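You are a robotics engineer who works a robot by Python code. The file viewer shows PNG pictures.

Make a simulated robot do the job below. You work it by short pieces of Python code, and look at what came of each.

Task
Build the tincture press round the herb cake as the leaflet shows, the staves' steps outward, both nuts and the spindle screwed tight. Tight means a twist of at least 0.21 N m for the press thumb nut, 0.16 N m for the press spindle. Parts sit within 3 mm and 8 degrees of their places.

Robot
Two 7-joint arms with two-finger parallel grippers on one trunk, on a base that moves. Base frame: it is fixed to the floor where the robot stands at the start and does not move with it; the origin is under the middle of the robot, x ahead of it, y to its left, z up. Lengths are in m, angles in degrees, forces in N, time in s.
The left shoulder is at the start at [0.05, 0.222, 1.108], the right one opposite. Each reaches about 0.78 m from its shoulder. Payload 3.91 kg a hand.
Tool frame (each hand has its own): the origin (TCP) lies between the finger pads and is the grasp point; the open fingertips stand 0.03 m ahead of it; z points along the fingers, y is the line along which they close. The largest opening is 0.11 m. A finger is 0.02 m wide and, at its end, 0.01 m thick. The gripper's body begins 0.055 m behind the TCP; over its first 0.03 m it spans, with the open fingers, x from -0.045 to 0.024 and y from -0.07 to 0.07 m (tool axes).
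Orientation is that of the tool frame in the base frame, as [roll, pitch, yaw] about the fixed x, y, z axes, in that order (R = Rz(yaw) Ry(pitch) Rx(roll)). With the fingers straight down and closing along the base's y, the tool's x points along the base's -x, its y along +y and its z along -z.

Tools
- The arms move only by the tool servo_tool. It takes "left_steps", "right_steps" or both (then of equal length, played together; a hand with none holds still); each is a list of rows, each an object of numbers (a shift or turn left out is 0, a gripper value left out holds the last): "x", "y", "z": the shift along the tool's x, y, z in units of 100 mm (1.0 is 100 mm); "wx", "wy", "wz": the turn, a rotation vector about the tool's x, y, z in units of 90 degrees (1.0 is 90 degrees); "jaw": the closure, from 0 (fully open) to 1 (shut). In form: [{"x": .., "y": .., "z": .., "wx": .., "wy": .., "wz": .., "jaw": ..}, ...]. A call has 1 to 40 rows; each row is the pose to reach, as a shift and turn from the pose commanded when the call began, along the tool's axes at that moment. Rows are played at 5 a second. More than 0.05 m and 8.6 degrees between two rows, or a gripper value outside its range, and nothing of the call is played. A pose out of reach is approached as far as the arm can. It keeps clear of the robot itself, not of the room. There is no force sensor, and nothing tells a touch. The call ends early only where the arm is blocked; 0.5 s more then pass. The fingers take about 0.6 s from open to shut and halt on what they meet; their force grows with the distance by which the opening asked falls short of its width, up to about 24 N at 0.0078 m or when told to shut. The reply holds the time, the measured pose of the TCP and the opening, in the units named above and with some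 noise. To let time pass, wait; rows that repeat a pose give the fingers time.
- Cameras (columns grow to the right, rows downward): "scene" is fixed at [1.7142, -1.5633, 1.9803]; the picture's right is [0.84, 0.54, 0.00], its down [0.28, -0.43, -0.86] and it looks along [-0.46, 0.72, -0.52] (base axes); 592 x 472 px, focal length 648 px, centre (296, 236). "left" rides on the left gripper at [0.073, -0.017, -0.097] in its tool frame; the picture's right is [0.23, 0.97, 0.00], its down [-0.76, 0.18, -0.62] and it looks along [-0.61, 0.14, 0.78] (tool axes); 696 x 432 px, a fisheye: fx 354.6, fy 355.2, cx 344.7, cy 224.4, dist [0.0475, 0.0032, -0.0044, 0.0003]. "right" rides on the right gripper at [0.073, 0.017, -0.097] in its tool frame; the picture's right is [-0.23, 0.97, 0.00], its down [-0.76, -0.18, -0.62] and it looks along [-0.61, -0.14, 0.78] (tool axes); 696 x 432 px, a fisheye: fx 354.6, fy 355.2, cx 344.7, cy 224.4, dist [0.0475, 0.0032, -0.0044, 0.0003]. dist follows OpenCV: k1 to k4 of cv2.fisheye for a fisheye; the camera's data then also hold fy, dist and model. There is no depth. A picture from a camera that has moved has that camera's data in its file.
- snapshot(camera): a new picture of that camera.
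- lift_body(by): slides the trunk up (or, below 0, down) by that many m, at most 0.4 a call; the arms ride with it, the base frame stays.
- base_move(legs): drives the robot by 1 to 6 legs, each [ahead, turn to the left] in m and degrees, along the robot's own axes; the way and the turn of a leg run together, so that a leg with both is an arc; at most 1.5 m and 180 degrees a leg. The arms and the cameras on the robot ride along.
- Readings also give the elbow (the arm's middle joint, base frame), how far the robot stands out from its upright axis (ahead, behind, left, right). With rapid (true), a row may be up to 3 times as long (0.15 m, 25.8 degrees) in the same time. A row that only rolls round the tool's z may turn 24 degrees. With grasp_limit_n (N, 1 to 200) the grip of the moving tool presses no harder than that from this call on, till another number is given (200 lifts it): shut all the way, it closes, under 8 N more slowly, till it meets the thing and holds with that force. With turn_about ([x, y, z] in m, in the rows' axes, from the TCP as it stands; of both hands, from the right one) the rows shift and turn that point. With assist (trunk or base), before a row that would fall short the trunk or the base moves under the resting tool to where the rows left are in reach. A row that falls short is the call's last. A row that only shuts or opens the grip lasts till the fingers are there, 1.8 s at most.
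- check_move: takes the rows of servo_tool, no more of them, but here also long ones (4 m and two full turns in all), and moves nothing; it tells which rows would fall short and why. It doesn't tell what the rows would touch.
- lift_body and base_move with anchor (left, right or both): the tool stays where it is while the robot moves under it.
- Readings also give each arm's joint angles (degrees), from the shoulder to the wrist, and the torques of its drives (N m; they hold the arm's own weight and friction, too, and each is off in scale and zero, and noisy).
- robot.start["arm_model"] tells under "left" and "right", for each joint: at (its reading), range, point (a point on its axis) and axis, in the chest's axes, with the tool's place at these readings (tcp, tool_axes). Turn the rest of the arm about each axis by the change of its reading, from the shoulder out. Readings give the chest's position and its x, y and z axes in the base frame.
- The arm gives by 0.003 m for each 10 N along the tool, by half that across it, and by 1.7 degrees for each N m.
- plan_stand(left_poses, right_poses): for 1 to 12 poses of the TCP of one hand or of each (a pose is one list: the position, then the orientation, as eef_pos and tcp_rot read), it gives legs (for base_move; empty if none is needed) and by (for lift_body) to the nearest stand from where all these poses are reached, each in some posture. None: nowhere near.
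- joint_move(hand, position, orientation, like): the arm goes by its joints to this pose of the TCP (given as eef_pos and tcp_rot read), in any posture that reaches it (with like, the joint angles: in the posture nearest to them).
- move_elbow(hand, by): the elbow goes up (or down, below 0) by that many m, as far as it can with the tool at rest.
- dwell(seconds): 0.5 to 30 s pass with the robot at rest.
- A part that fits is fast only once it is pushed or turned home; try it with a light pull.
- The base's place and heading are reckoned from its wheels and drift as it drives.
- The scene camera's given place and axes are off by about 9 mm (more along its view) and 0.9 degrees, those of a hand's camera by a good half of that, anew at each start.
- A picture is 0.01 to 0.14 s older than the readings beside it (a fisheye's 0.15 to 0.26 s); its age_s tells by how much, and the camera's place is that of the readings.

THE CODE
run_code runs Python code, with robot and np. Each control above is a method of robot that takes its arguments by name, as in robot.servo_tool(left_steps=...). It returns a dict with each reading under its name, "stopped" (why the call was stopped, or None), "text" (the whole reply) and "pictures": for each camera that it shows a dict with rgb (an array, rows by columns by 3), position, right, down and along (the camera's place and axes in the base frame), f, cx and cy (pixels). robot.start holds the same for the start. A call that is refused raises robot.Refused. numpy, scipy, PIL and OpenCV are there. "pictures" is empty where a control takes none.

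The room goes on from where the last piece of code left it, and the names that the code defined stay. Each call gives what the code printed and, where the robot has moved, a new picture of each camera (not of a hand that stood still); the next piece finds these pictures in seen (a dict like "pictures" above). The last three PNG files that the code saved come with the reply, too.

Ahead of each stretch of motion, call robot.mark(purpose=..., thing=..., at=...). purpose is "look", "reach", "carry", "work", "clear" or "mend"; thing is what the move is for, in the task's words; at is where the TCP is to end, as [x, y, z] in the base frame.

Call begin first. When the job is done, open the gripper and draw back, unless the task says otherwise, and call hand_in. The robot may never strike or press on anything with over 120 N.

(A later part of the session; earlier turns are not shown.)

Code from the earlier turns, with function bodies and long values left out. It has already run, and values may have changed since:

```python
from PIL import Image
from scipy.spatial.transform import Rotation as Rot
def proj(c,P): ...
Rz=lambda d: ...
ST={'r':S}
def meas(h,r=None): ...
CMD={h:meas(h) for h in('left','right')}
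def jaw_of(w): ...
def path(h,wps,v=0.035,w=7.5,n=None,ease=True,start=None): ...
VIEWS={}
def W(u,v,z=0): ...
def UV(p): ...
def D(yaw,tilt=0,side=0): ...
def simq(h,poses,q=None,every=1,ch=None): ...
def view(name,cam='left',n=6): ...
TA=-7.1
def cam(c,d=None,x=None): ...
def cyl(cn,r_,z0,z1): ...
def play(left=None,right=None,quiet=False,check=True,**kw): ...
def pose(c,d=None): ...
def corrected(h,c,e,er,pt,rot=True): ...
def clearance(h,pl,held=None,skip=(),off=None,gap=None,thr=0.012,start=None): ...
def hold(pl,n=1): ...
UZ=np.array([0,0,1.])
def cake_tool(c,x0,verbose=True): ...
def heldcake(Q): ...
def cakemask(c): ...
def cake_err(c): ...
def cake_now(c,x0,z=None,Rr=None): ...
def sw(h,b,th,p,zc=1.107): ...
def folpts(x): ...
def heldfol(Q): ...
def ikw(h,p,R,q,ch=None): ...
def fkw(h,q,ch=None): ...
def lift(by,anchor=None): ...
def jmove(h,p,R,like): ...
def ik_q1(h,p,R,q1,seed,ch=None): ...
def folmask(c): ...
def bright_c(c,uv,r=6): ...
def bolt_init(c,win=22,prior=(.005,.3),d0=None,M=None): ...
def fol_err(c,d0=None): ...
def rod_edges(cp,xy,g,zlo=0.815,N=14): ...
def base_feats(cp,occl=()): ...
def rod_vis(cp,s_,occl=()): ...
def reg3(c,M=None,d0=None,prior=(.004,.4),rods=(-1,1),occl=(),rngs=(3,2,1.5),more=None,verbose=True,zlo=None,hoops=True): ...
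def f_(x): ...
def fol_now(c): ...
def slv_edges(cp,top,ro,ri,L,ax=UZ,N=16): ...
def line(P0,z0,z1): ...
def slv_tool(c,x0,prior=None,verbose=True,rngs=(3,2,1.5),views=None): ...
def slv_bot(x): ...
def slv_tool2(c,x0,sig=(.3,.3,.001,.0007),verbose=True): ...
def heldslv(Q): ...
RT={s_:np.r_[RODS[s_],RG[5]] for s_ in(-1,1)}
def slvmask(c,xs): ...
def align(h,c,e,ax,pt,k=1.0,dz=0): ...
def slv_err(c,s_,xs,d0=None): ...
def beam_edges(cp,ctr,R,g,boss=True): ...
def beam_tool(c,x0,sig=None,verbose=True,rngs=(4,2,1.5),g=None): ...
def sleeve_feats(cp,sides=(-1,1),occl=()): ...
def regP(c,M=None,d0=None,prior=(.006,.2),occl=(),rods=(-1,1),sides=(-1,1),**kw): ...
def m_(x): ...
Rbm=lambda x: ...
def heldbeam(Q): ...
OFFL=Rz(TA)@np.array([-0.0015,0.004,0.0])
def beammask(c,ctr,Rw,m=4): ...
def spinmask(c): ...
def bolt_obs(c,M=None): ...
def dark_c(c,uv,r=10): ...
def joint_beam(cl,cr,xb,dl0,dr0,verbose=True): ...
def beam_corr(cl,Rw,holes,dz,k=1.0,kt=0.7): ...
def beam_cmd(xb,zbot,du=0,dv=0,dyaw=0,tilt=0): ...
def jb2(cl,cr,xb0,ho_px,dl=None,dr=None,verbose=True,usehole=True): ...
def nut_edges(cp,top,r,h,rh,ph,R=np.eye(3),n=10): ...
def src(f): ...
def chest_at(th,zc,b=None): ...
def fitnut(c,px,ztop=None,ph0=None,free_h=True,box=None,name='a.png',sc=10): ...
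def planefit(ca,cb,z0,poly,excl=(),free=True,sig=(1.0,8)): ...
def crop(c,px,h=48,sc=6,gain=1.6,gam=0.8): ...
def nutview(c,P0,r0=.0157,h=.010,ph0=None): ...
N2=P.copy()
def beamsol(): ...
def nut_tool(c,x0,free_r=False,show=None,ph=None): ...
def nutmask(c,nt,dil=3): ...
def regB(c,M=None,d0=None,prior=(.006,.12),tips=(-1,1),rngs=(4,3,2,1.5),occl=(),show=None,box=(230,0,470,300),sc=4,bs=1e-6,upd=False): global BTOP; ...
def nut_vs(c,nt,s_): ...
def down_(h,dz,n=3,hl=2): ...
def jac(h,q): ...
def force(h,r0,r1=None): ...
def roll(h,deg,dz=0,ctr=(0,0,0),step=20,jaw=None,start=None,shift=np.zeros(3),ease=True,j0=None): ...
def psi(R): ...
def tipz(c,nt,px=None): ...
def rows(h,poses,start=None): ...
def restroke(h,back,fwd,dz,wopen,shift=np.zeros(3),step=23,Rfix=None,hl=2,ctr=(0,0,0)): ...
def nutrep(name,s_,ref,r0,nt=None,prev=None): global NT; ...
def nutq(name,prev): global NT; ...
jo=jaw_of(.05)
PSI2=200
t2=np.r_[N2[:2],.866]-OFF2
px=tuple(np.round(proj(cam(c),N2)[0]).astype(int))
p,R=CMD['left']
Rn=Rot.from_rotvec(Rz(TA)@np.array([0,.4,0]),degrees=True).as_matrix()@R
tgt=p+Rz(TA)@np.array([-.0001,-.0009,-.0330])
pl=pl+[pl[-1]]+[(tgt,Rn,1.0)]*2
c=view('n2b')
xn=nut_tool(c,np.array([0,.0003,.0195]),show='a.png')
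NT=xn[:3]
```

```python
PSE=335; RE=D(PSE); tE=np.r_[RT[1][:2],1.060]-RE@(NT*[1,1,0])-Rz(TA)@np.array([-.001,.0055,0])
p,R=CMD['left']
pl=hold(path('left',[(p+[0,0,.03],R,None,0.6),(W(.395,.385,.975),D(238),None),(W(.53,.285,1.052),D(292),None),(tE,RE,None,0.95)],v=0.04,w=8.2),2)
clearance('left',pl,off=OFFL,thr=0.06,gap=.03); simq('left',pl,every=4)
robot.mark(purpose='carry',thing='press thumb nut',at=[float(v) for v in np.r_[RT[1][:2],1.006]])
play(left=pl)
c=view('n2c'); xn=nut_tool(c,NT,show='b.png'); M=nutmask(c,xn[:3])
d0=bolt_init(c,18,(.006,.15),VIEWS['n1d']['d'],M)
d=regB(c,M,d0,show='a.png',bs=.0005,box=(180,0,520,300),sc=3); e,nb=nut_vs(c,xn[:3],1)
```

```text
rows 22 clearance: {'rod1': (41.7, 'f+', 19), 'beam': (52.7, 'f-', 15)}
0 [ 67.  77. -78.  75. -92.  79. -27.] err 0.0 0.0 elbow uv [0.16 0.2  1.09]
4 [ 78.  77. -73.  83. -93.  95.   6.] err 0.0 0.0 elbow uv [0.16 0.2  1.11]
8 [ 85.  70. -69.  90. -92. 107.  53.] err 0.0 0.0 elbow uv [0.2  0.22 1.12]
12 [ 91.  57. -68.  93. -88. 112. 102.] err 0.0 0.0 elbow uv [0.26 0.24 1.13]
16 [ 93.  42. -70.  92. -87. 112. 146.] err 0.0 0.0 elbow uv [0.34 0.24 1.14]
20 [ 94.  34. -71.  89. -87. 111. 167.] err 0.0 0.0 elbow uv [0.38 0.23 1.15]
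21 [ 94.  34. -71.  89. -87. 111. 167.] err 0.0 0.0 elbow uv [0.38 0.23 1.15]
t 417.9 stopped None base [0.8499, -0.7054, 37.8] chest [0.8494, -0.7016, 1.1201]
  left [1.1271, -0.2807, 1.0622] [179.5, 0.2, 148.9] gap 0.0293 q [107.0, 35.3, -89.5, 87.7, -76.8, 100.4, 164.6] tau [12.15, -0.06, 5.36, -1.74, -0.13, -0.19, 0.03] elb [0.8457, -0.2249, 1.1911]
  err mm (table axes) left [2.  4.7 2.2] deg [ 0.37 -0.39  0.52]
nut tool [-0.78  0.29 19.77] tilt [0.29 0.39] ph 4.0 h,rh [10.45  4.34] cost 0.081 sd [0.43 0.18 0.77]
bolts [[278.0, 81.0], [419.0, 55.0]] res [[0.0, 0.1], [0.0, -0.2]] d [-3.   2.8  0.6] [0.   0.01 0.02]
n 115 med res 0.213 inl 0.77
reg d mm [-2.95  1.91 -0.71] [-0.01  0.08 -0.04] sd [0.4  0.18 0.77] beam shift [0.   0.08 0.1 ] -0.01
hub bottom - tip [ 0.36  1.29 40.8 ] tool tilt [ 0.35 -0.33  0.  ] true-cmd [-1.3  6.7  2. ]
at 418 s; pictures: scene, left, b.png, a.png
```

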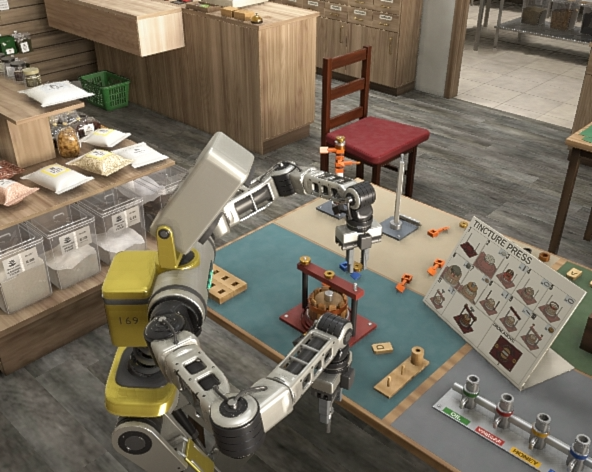

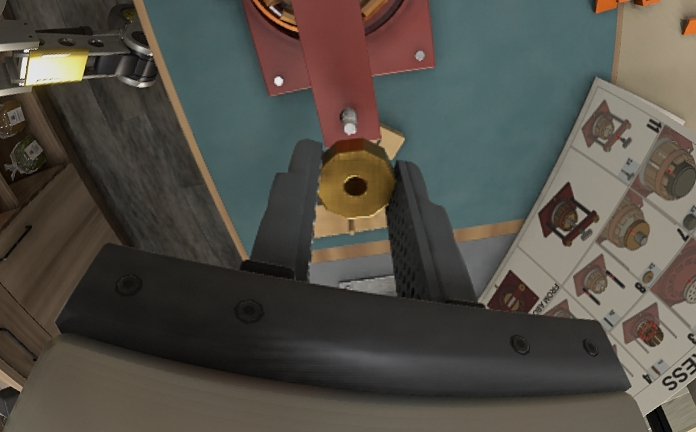

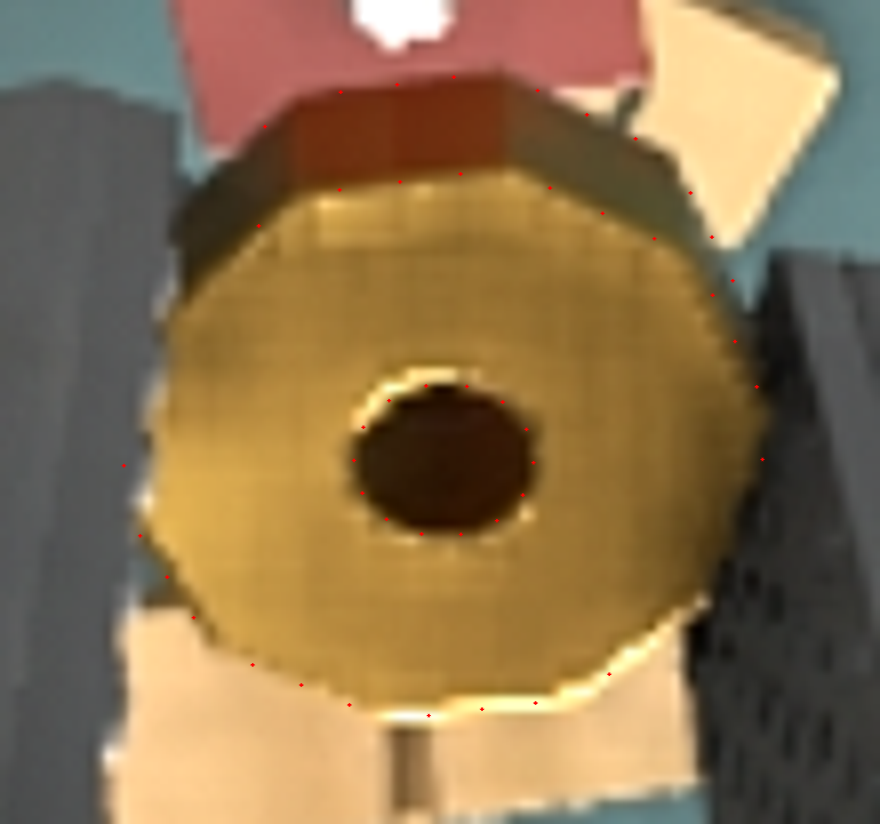

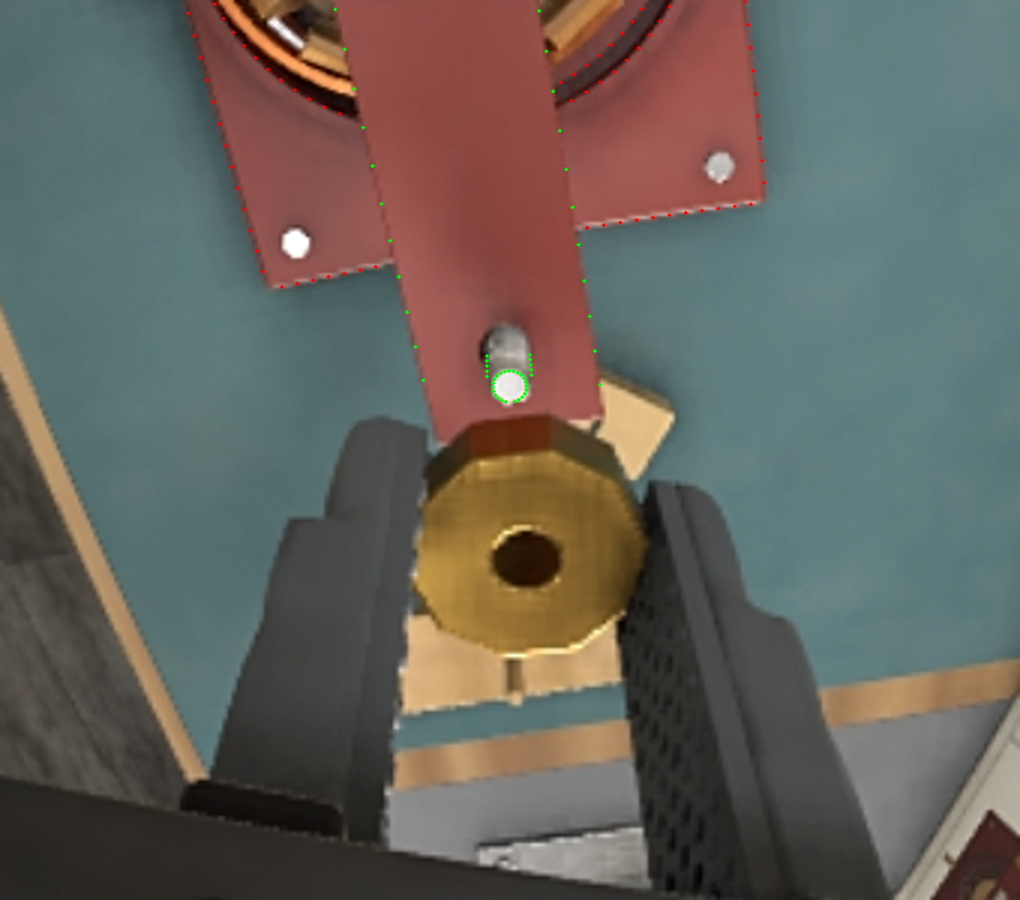

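```python
NT=np.array([-.0006,.0003,.0195]); e,nb=nut_vs(c,NT,1); p,R=pose(c)
pc,Rc=corrected('left',c,e+Rz(TA)@np.array([0.0001,.0003,-.003]),np.cross(-UZ,R[:,2])*0.9,nb)
pl=hold(path('left',[(pc,Rc,None)],n=5),2)
play(left=pl)
c=view('n2d'); xn=nut_tool(c,NT,ph=4); M=nutmask(c,NT)
d=regB(c,M,VIEWS['n2c']['d'],tips=(),show='a.png',bs=.0001,box=(180,0,520,300),sc=3); e,nb=nut_vs(c,NT,1)
```

```text
hub bottom - tip [ 0.2   1.37 41.07] tool tilt [ 0.35 -0.33  0.  ] true-cmd [-1.3  6.7  2. ]
t 419.4 stopped None base [0.8499, -0.7054, 37.8] chest [0.8493, -0.7016, 1.1201]
  left [1.1261, -0.282, 1.0239] [180.0, 0.1, 148.7] gap 0.0293 q [103.2, 36.4, -91.1, 90.4, -79.2, 96.6, 165.4] tau [12.47, 0.25, 5.54, -1.56, -0.02, -0.05, 0.03] elb [0.8471, -0.2176, 1.1786]
  err mm (table axes) left [1.2 4.8 2. ] deg [ 0.27 -0.39  0.32]
nut tool [-0.31  0.19 18.75] tilt [0.06 0.13] ph 3.4 h,rh [10.28  4.3 ] cost 0.059 sd [0.43 0.17 0.75]
n 67 med res 0.266 inl 0.73
reg d mm [-2.76  1.3  -0.94] [ 0.01  0.02 -0.04] sd [0.49 0.21 0.61] beam shift [0.   0.   0.01] -0.0
hub bottom - tip [-0.09 -0.23  2.16] tool tilt [-0.04 -0.02  0.  ] true-cmd [-1.3  6.9  1.1]
at 419 s; pictures: scene, left, a.png
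```

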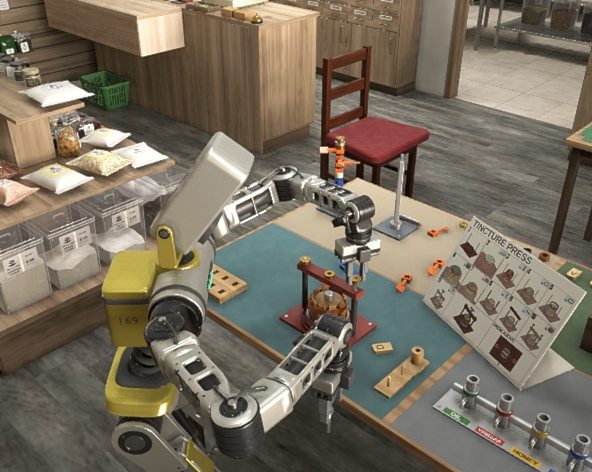

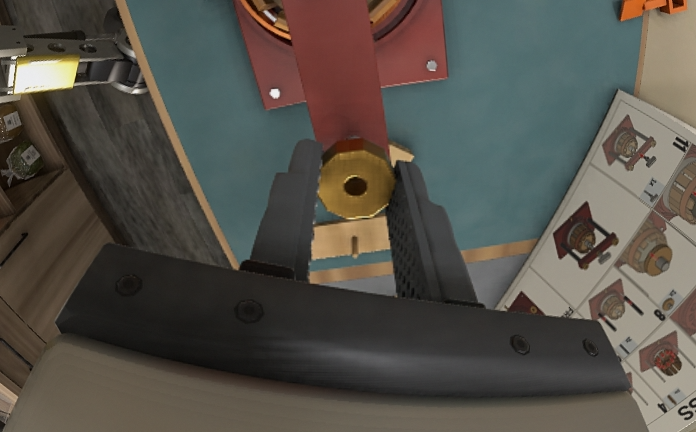

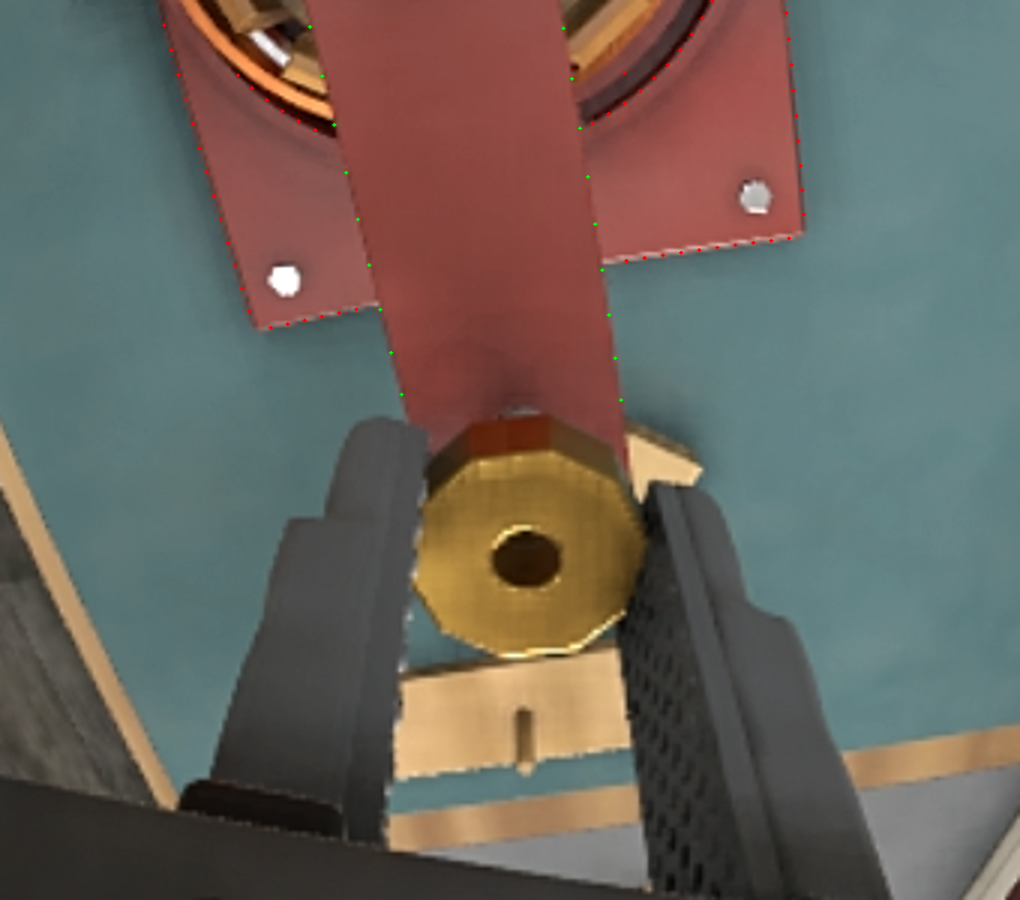

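```python
NT=np.array([-.0005,.00025,.0192])
down_('left',.009,4,1); w=force('left',VIEWS['n2d']['r'])
if w[2]<2.5:
    down_('left',.0095,4,2); force('left',VIEWS['n2d']['r'])
c=view('n2e'); xn=nut_tool(c,NT,ph=4); M=nutmask(c,NT)
d=regB(c,M,VIEWS['n2d']['d'],tips=(),bs=.0001); e,nb=nut_vs(c,NT,1); print(tipz(c,NT))
Image.fromarray(np.hstack([crop(VIEWS[n],(355,165),60,7,1.5,.85) for n in('n1i','n2e')])).save('a.png')
```

```text
t 420.5 stopped None base [0.8499, -0.7054, 37.8] chest [0.8493, -0.7016, 1.1201]
  left [1.126, -0.2833, 1.0157] [180.0, 0.2, 148.7] gap 0.0293 q [102.4, 36.5, -91.4, 90.8, -79.9, 95.7, 165.6] tau [12.34, 0.45, 5.4, -1.43, -0.09, -0.12, 0.06] elb [0.8466, -0.2189, 1.175]
  err mm (table axes) left [1.3 3.5 2.8] deg [ 0.23 -0.48  0.32]
force on hand (table axes) N [0.9 0.3 0.8] torque [-0.11  0.24 -0.03]
t 421.8 stopped None base [0.8499, -0.7054, 37.8] chest [0.8492, -0.7017, 1.1202]
  left [1.1268, -0.282, 1.0069] [-179.9, 0.0, 148.7] gap 0.0293 q [101.5, 36.6, -91.8, 91.2, -80.6, 94.9, 165.7] tau [12.29, 0.01, 5.28, -1.3, -0.09, -0.33, 0.08] elb [0.8462, -0.2166, 1.1677]
  err mm (table axes) left [1.9 4.9 3.5] deg [ 0.22 -0.26  0.32]
force on hand (table axes) N [-0.1  0.9  1.4] torque [-0.19  0.25 -0.05]
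nut tool [-0.42  0.23 19.05] tilt [0.14 0.05] ph 4.0 h,rh [10.18  4.32] cost 0.077 sd [0.46 0.19 0.81]
n 63 med res 0.234 inl 0.76
reg d mm [-3.2   2.25 -0.91] [ 0.04  0.01 -0.03] sd [0.45 0.18 0.5 ] beam shift [0.   0.01 0.01] 0.0
hub bottom - tip [ -0.15   0.17 -15.12] tool tilt [0.  0.1 0. ] true-cmd [-1.1  7.2  2. ]
(-1.84, array([354.5, 184.1]))
at 422 s; pictures: scene, left, a.png
```

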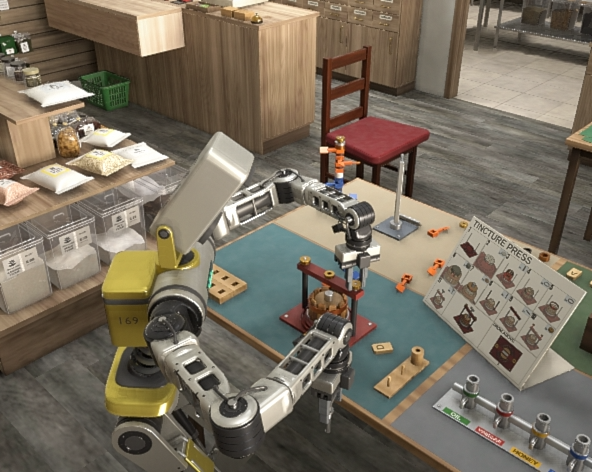

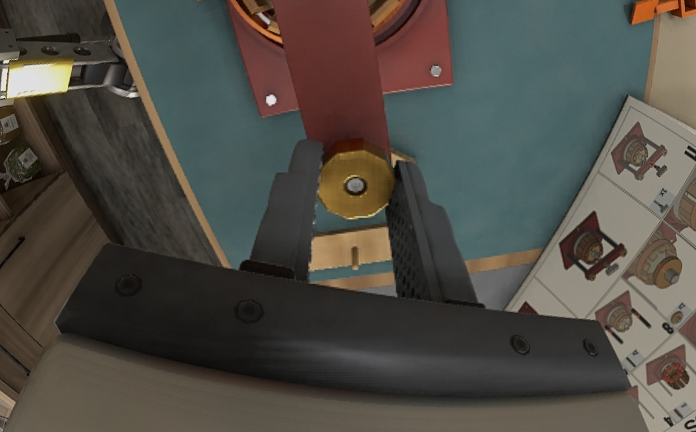

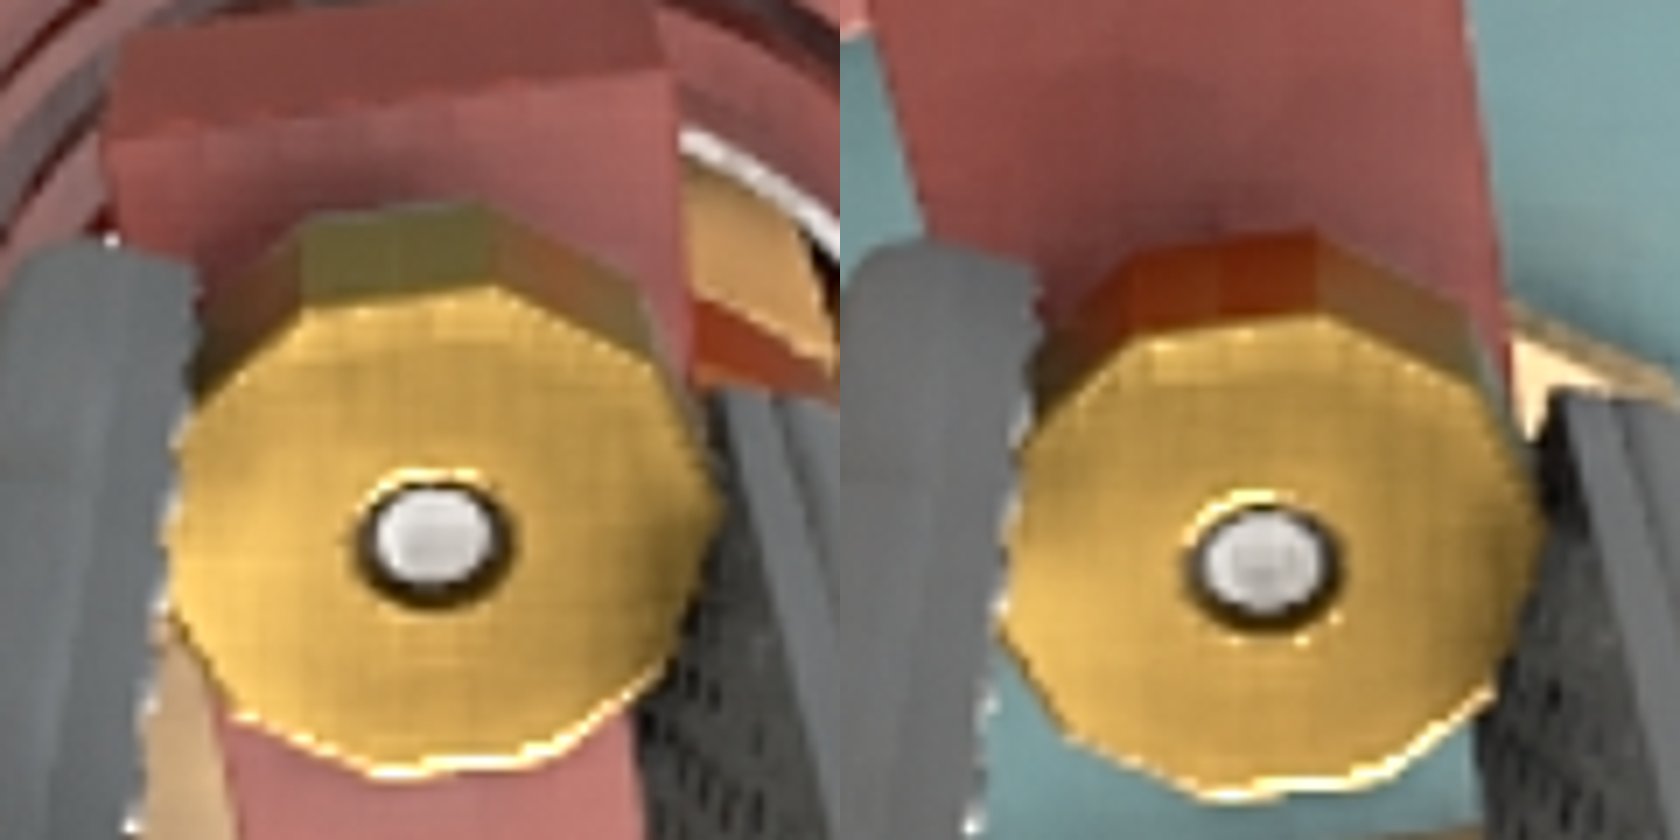

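```python
robot.mark(purpose='work',thing='press thumb nut',at=[float(v) for v in np.r_[RT[1][:2],1.002]])
p,R=CMD['left']; p1=p+[0,0,-.0018]
pl=hold([(p1,R,1.0)]+roll('left',330,.0011,NT,step=22,start=(p1,R)),2)
play(left=pl)
def nutrep(name,s_,ref,r0,nt=None,prev=None):
    global NT
    c=view(name); xn=nut_tool(c,NT if nt is None else nt); NT=xn[:3]; M=nutmask(c,NT)
    d=regB(c,M,VIEWS[ref]['d'],prior=(.002,.4),tips=(),bs=.0001); p,R=pose(c); top=p+R@NT
    print('nut top',np.round((top-RT[s_])@Rz(TA)*1000,2),'true-cmd',np.round((p-c['cmd'][0])@Rz(TA)*1000,1),'tip over top',tipz(c,NT)); force('left',VIEWS[r0]['r'])
    Image.fromarray(np.hstack([crop(VIEWS[n],(355,165),60,7,1.5,.85) for n in(prev or ref,name)])).save('a.png'); return c
c=nutrep('n2f',1,'n2e','n2d')
```

```text
t 425.7 stopped None base [0.8499, -0.7054, 37.8] chest [0.8491, -0.7024, 1.1236]
  left [1.1253, -0.2834, 1.0052] [-180.0, 0.1, 178.9] gap 0.0293 q [93.3, 36.5, -81.4, 91.6, -87.1, 100.4, -163.5] tau [10.53, -0.92, 4.56, -0.48, 0.15, -0.49, 0.02] elb [0.852, -0.2147, 1.1412]
  err mm (table axes) left [0.5 3.6 4.7] deg [ 0.32 -0.4   0.52]
nut tool [ 0.35 -0.18 17.84] tilt [0.12 0.38] ph 6.9 h,rh [10.29  4.22] cost 0.097 sd [0.44 0.19 0.78]
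n 67 med res 0.164 inl 0.97
reg d mm [-2.62  2.05  1.1 ] [-0.08  0.23  0.1 ] sd [0.87 0.23 0.47] beam shift [-0.   -0.01  0.  ] -0.01
nut top [-0.83 -0.71  2.28] true-cmd [-1.   6.9  5.4] tip over top (-0.9, array([355.4, 185.5]))
force on hand (table axes) N [0.1 3.5 4.9] torque [-0.4   0.41  0.01]
at 426 s; pictures: scene, left, a.png
```

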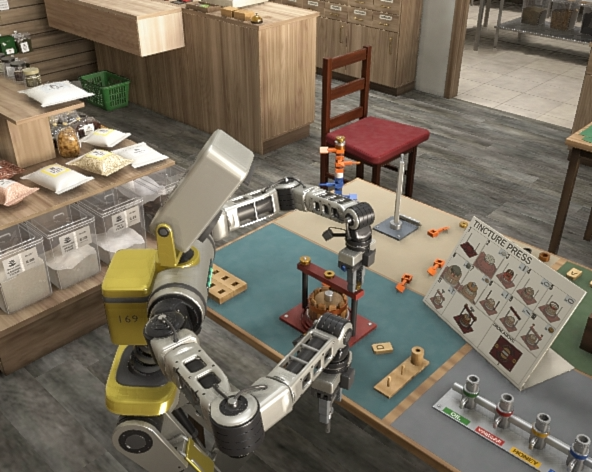

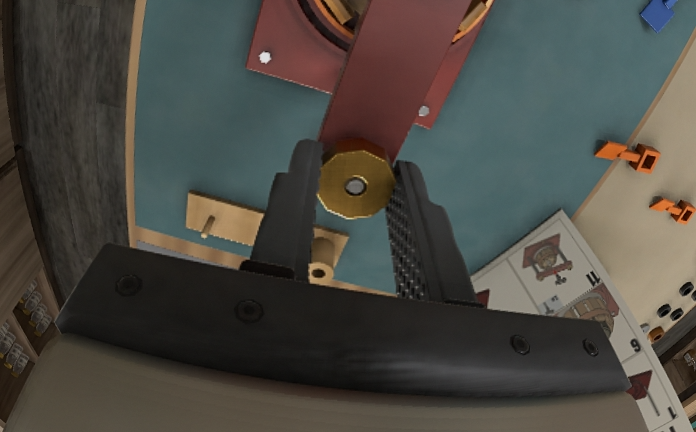

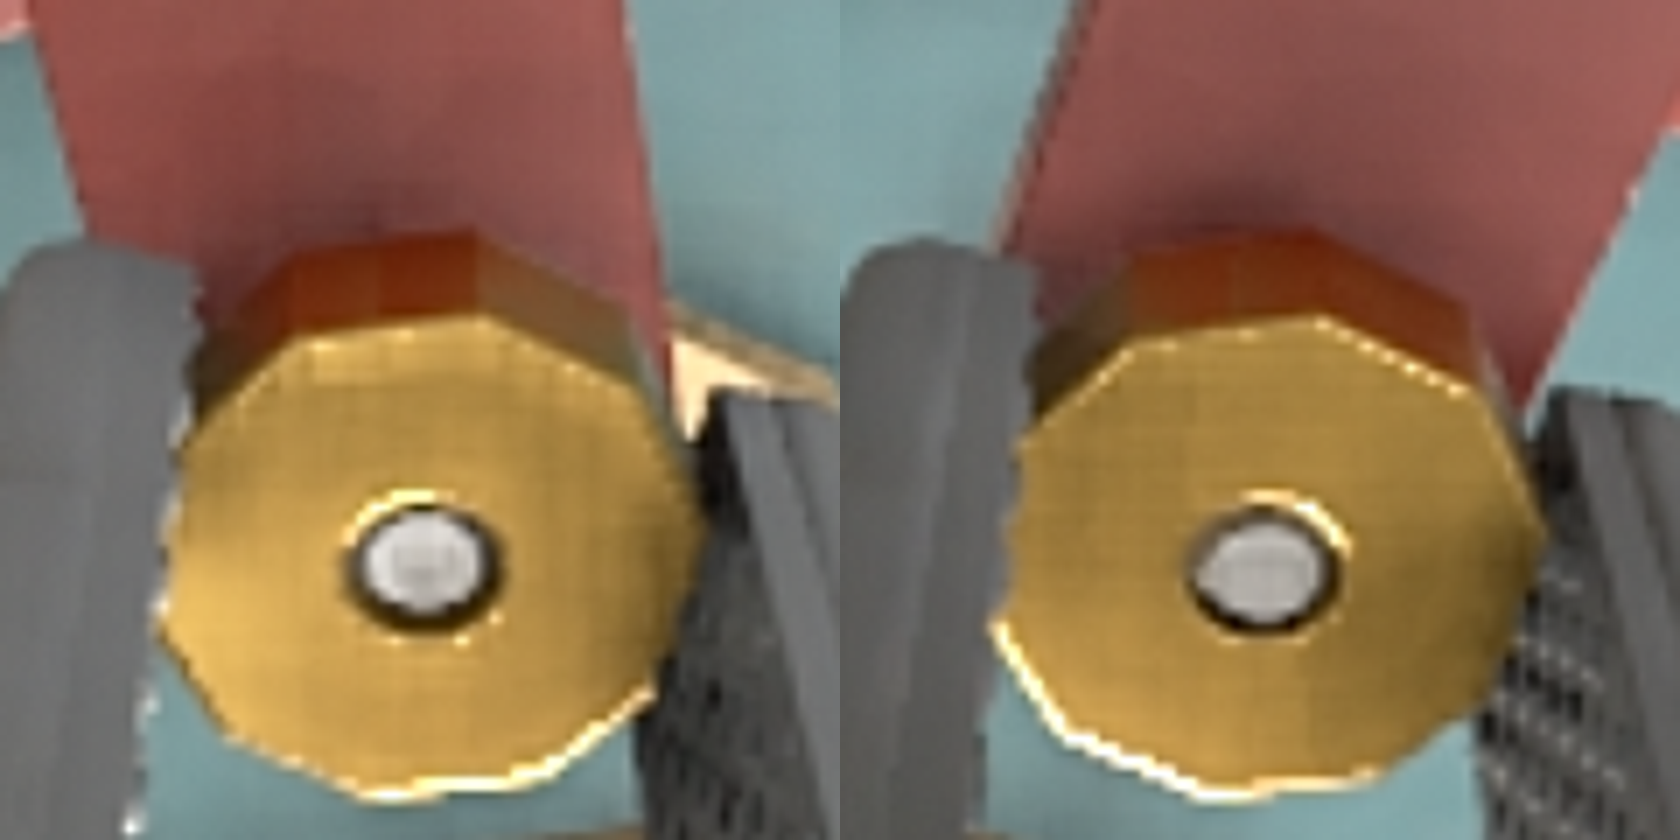

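```python
NT=np.array([-.0005,.00025,.0192]); p,R=CMD['left']; sh=R@(NT*[1,1,0])+[0,0,.0028]
play(left=restroke('left',315,315,.0011,.042,sh))
c=nutrep('n2g',1,'n2e','n2d',np.array([0,.0003,.0195]),'n2f')
```

```text
t 433.5 stopped None base [0.8499, -0.7055, 37.8] chest [0.849, -0.7018, 1.1185]
  left [1.1257, -0.2834, 1.0048] [180.0, 0.0, 178.5] gap 0.0293 q [95.1, 36.4, -82.8, 91.2, -85.6, 100.1, -163.9] tau [12.24, -0.28, 5.35, -0.97, -0.03, -0.22, 0.08] elb [0.8496, -0.2169, 1.1414]
  err mm (table axes) left [0.4 3.3 2.6] deg [ 0.31 -0.3   0.12]
nut tool [-0.18  0.36 20.87] tilt [-0.    0.48] ph 13.4 h,rh [10.34  4.01] cost 0.094 sd [0.49 0.2  0.88]
n 67 med res 0.184 inl 0.97
reg d mm [-2.28  2.11  0.85] [-0.16  0.24 -0.03] sd [0.87 0.25 0.52] beam shift [-0.   -0.01  0.01] -0.0
nut top [-0.05 -0.   -1.  ] true-cmd [-1.2  6.7  3.4] tip over top (2.48, array([352.6, 186.6]))
force on hand (table axes) N [0.3 2.  1.2] torque [-0.35  0.22 -0.05]
at 434 s; pictures: scene, a.png
```

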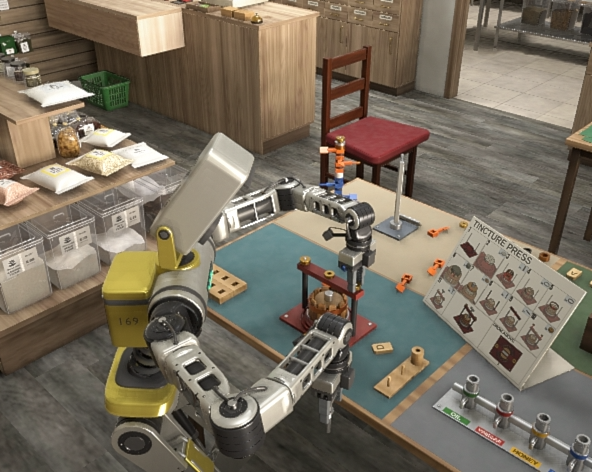

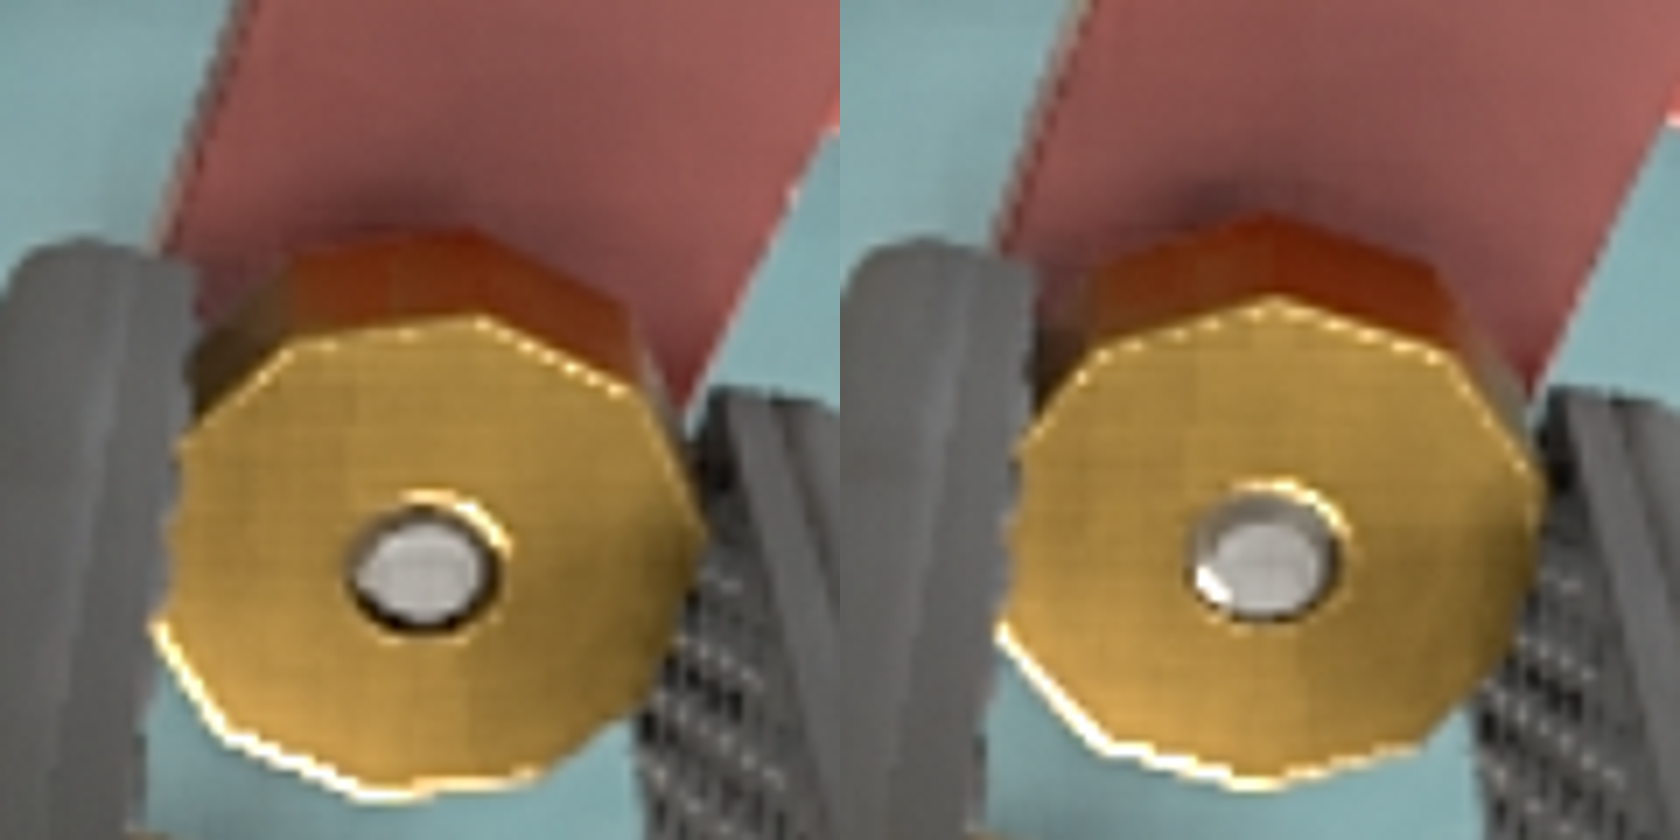

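```python
play(left=restroke('left',315,315,.0011,.042,np.array([0,0,-.0005])))
c=nutrep('n2h',1,'n2e','n2d',np.array([0,.0003,.0195]),'n2g')
if ST['r']['left_joint torques'][6]>-0.08 and ST['r']['left_finger_gap']<.0297:
    play(left=restroke('left',315,315,.0011,.042,np.zeros(3)))
    c=nutrep('n2i',1,'n2e','n2d',np.array([0,.0003,.0195]),'n1n')
```

```text
t 441.3 stopped None base [0.8499, -0.7054, 37.8] chest [0.8489, -0.7017, 1.1186]
  left [1.1263, -0.2815, 1.0019] [179.9, 0.1, 178.9] gap 0.0293 q [94.5, 36.4, -82.3, 91.4, -86.2, 100.3, -163.5] tau [12.33, -0.95, 5.6, -0.67, 0.13, -0.57, 0.01] elb [0.8527, -0.2145, 1.1401]
  err mm (table axes) left [0.8 5.3 1.3] deg [ 0.42 -0.39  0.52]
nut tool [-0.23  0.12 18.58] tilt [0.2  0.17] ph 22.0 h,rh [10.34  4.25] cost 0.089 sd [0.38 0.18 0.69]
n 67 med res 0.141 inl 0.96
reg d mm [-2.52  1.61  1.38] [-0.12  0.28 -0.25] sd [0.84 0.23 0.42] beam shift [-0.   -0.01  0.01] -0.0
nut top [-0.1  -0.32 -0.92] true-cmd [-1.3  6.6  2.8] tip over top (2.0, array([353.6, 189.5]))
force on hand (table axes) N [-0.7  3.1  1.2] torque [-0.34  0.33  0.02]
t 449.1 stopped None base [0.8499, -0.7055, 37.8] chest [0.8481, -0.7016, 1.1202]
  left [1.1265, -0.2828, 1.0024] [179.9, 0.2, 178.7] gap 0.0293 q [94.1, 36.5, -82.4, 91.5, -86.5, 99.8, -163.6] tau [12.35, -0.18, 5.4, -1.14, -0.05, -0.1, 0.04] elb [0.8512, -0.2143, 1.1428]
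  err mm (table axes) left [1.2 4.  2.9] deg [ 0.43 -0.49  0.32]
nut tool [ 0.53  0.13 19.16] tilt [0.37 0.37] ph 30.7 h,rh [10.36  4.19] cost 0.066 sd [0.36 0.16 0.66]
n 66 med res 0.155 inl 0.98
reg d mm [-2.33  1.68  1.09] [-0.12  0.18 -0.  ] sd [0.83 0.24 0.41] beam shift [-0.   -0.01  0.  ] -0.0
nut top [-0.29 -0.28 -2.13] true-cmd [-0.8  6.7  3.3] tip over top (3.48, array([353.5, 188.9]))
force on hand (table axes) N [0.1 1.4 0.6] torque [-0.27  0.07 -0.01]
at 449 s; pictures: scene, a.png
```

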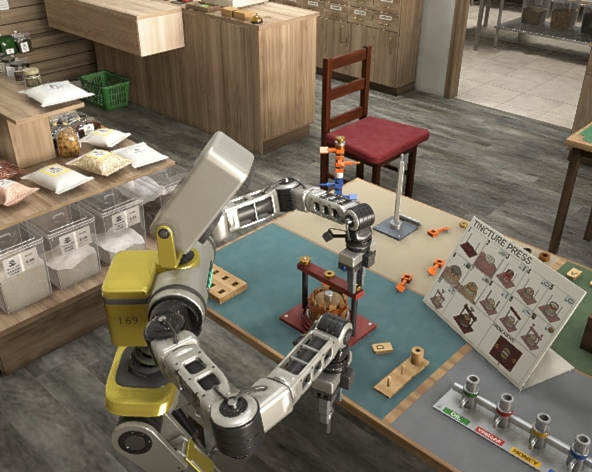

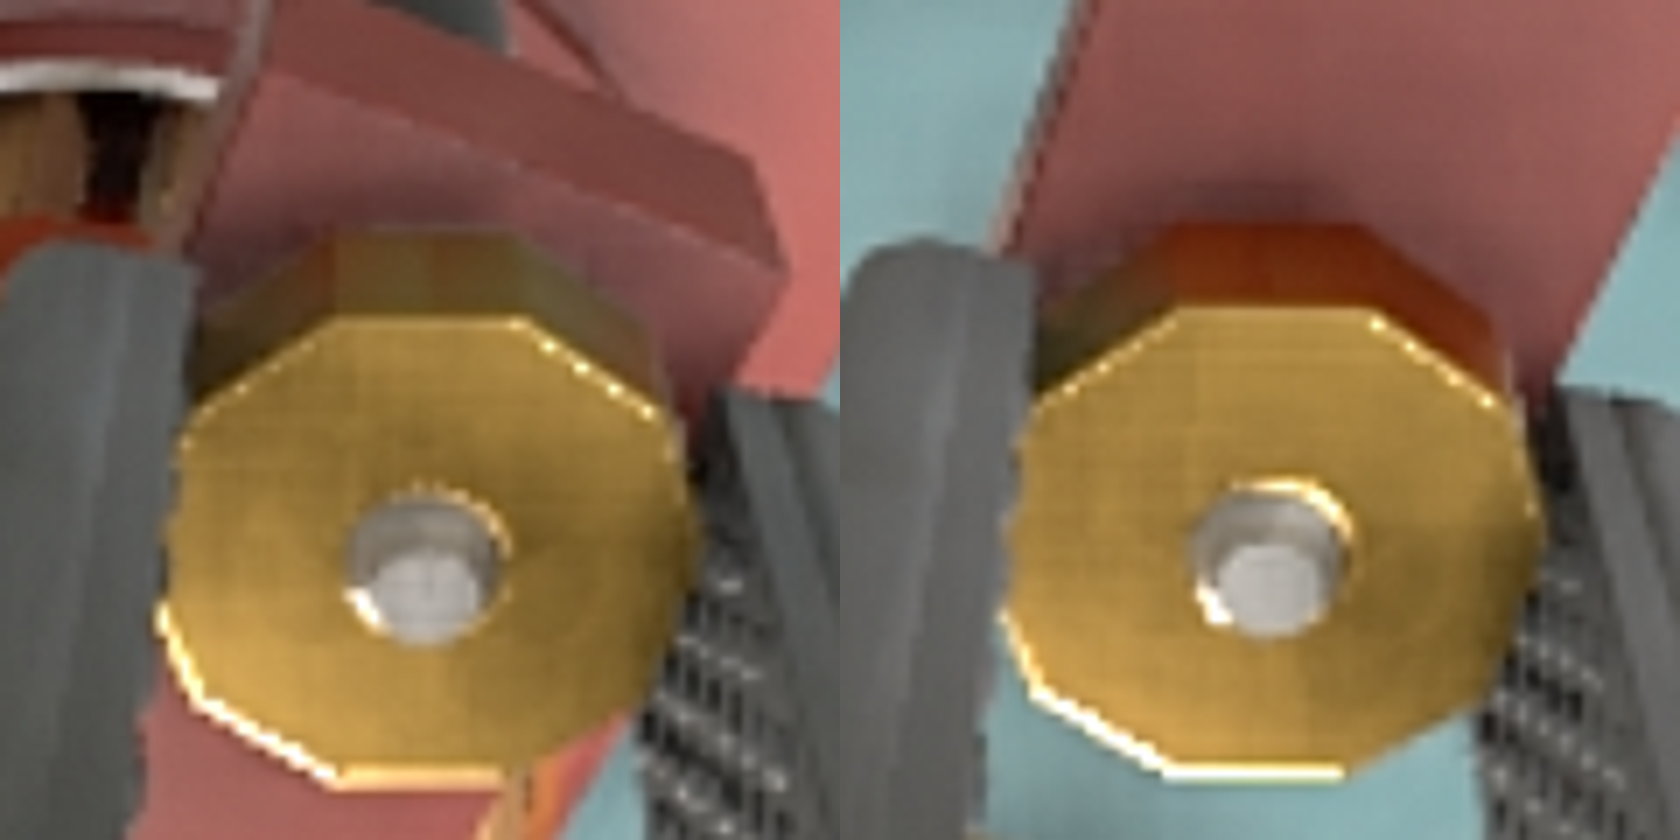

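```python
def tq(h='left'):
    r=ST['r']; lag=np.degrees(Rot.from_matrix(meas(h)[1]@CMD[h][1].T).as_rotvec()[2]); return r[h+'_joint torques'][6],round(float(lag),2),r[h+'_finger_gap'],r[h+'_joint angles'][6]
play(left=restroke('left',270,165,.0006,.042,np.zeros(3),hl=0),quiet=True); tot=165; print(tot,tq())
while tot<260:
    t,lag,gap,_=tq()
    if .05-t>.36 or gap>.0298: break
    st=10 if .05-t<.11 else (5 if .05-t<.25 else 3)
    play(left=roll('left',st,0,step=5,ease=False),quiet=True); tot+=st; print(tot,tq())
c=view('n2j'); xn=nut_tool(c,np.array([0,.0003,.0195])); Image.fromarray(np.hstack([crop(VIEWS[n],(355,165),60,7,1.5,.85) for n in('n1s','n2j')])).save('a.png')
```

```text
165 (-0.06, 0.92, 0.0293, -58.2)
170 (-0.08, 0.72, 0.0293, -63.3)
175 (-0.13, 0.92, 0.0293, -68.1)
180 (-0.23, 1.12, 0.0293, -72.9)
183 (-0.23, 1.32, 0.0293, -75.7)
186 (-0.32, 1.32, 0.0293, -78.5)
nut tool [ 0.04  0.29 19.32] tilt [ 0.03 -0.03] ph 15.9 h,rh [9.98 4.41] cost 0.074 sd [0.55 0.16 0.85]
at 458 s; pictures: scene, left, a.png
```

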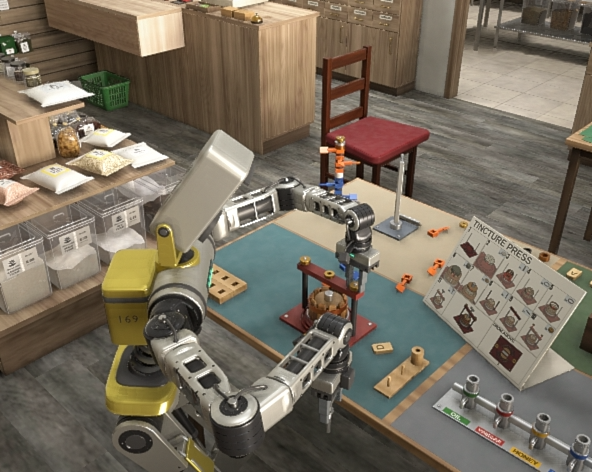

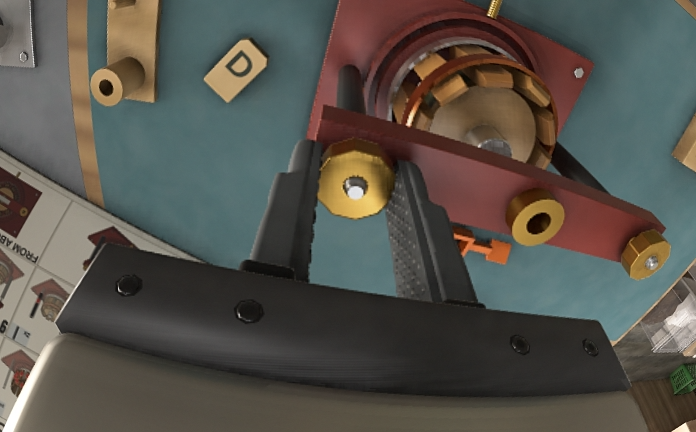

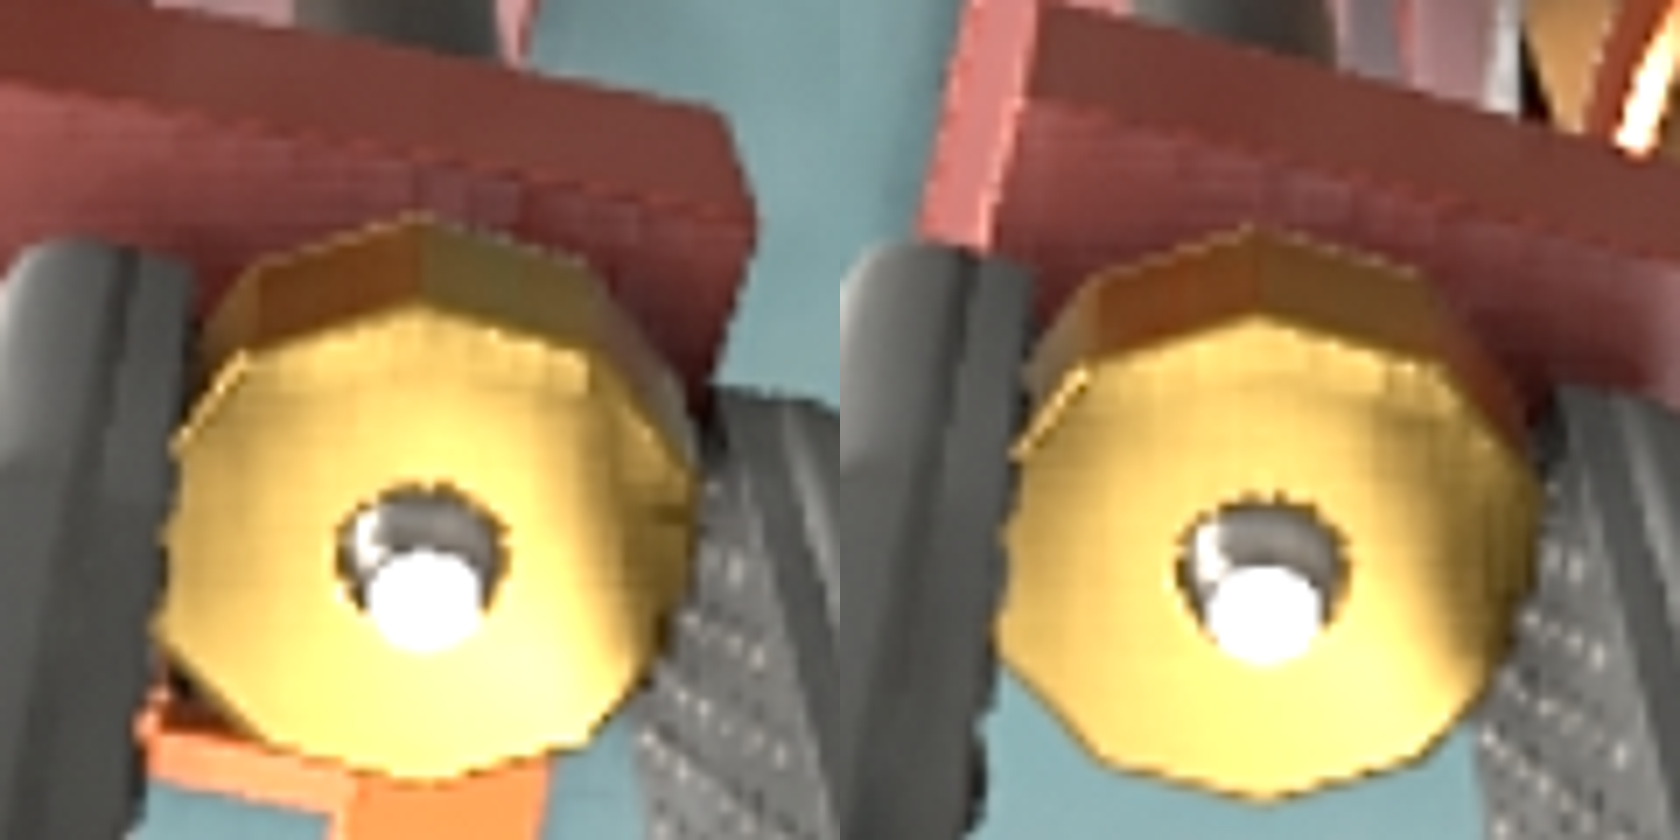

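```python
play(left=hold(roll('left',3.5,0,step=5,ease=False),1)); print(tq())
c=view('n2k'); xn=nut_tool(c,np.array([0,.0003,.0195])); M=nutmask(c,xn[:3])
nsol=[cyl(RT[-1],.0165,.9663,.982)]
d=regB(c,M,VIEWS['n2i']['d'],prior=(.003,.4),tips=(),bs=.001,occl=nsol,show='a.png',box=(280,0,696,300),sc=3)
```

```text
t 458.6 stopped None base [0.8499, -0.7054, 37.8] chest [0.8483, -0.7017, 1.1249]
  left [1.1264, -0.2804, 1.0018] [180.0, 0.1, -99.8] gap 0.0293 q [93.8, 36.6, -82.8, 91.8, -86.8, 99.4, -82.0] tau [12.38, -1.24, 5.86, -0.48, 0.02, -0.6, -0.38] elb [0.853, -0.2151, 1.1431]
  err mm (table axes) left [0.8 6.4 2.9] deg [ 0.42 -0.3   1.32]
(-0.38, 1.32, 0.0293, -82.0)
nut tool [-1.74  0.92 21.76] tilt [0.27 0.17] ph 16.0 h,rh [10.07  4.45] cost 0.119 sd [0.5  0.2  0.83]
n 225 med res 0.154 inl 0.95
reg d mm [-2.13  0.19 -1.1 ] [ 0.05 -0.04  0.32] sd [0.42 0.6  0.52] beam shift [ 1.15 -0.45 -0.64] -0.12
at 459 s; pictures: scene, left, a.png
```

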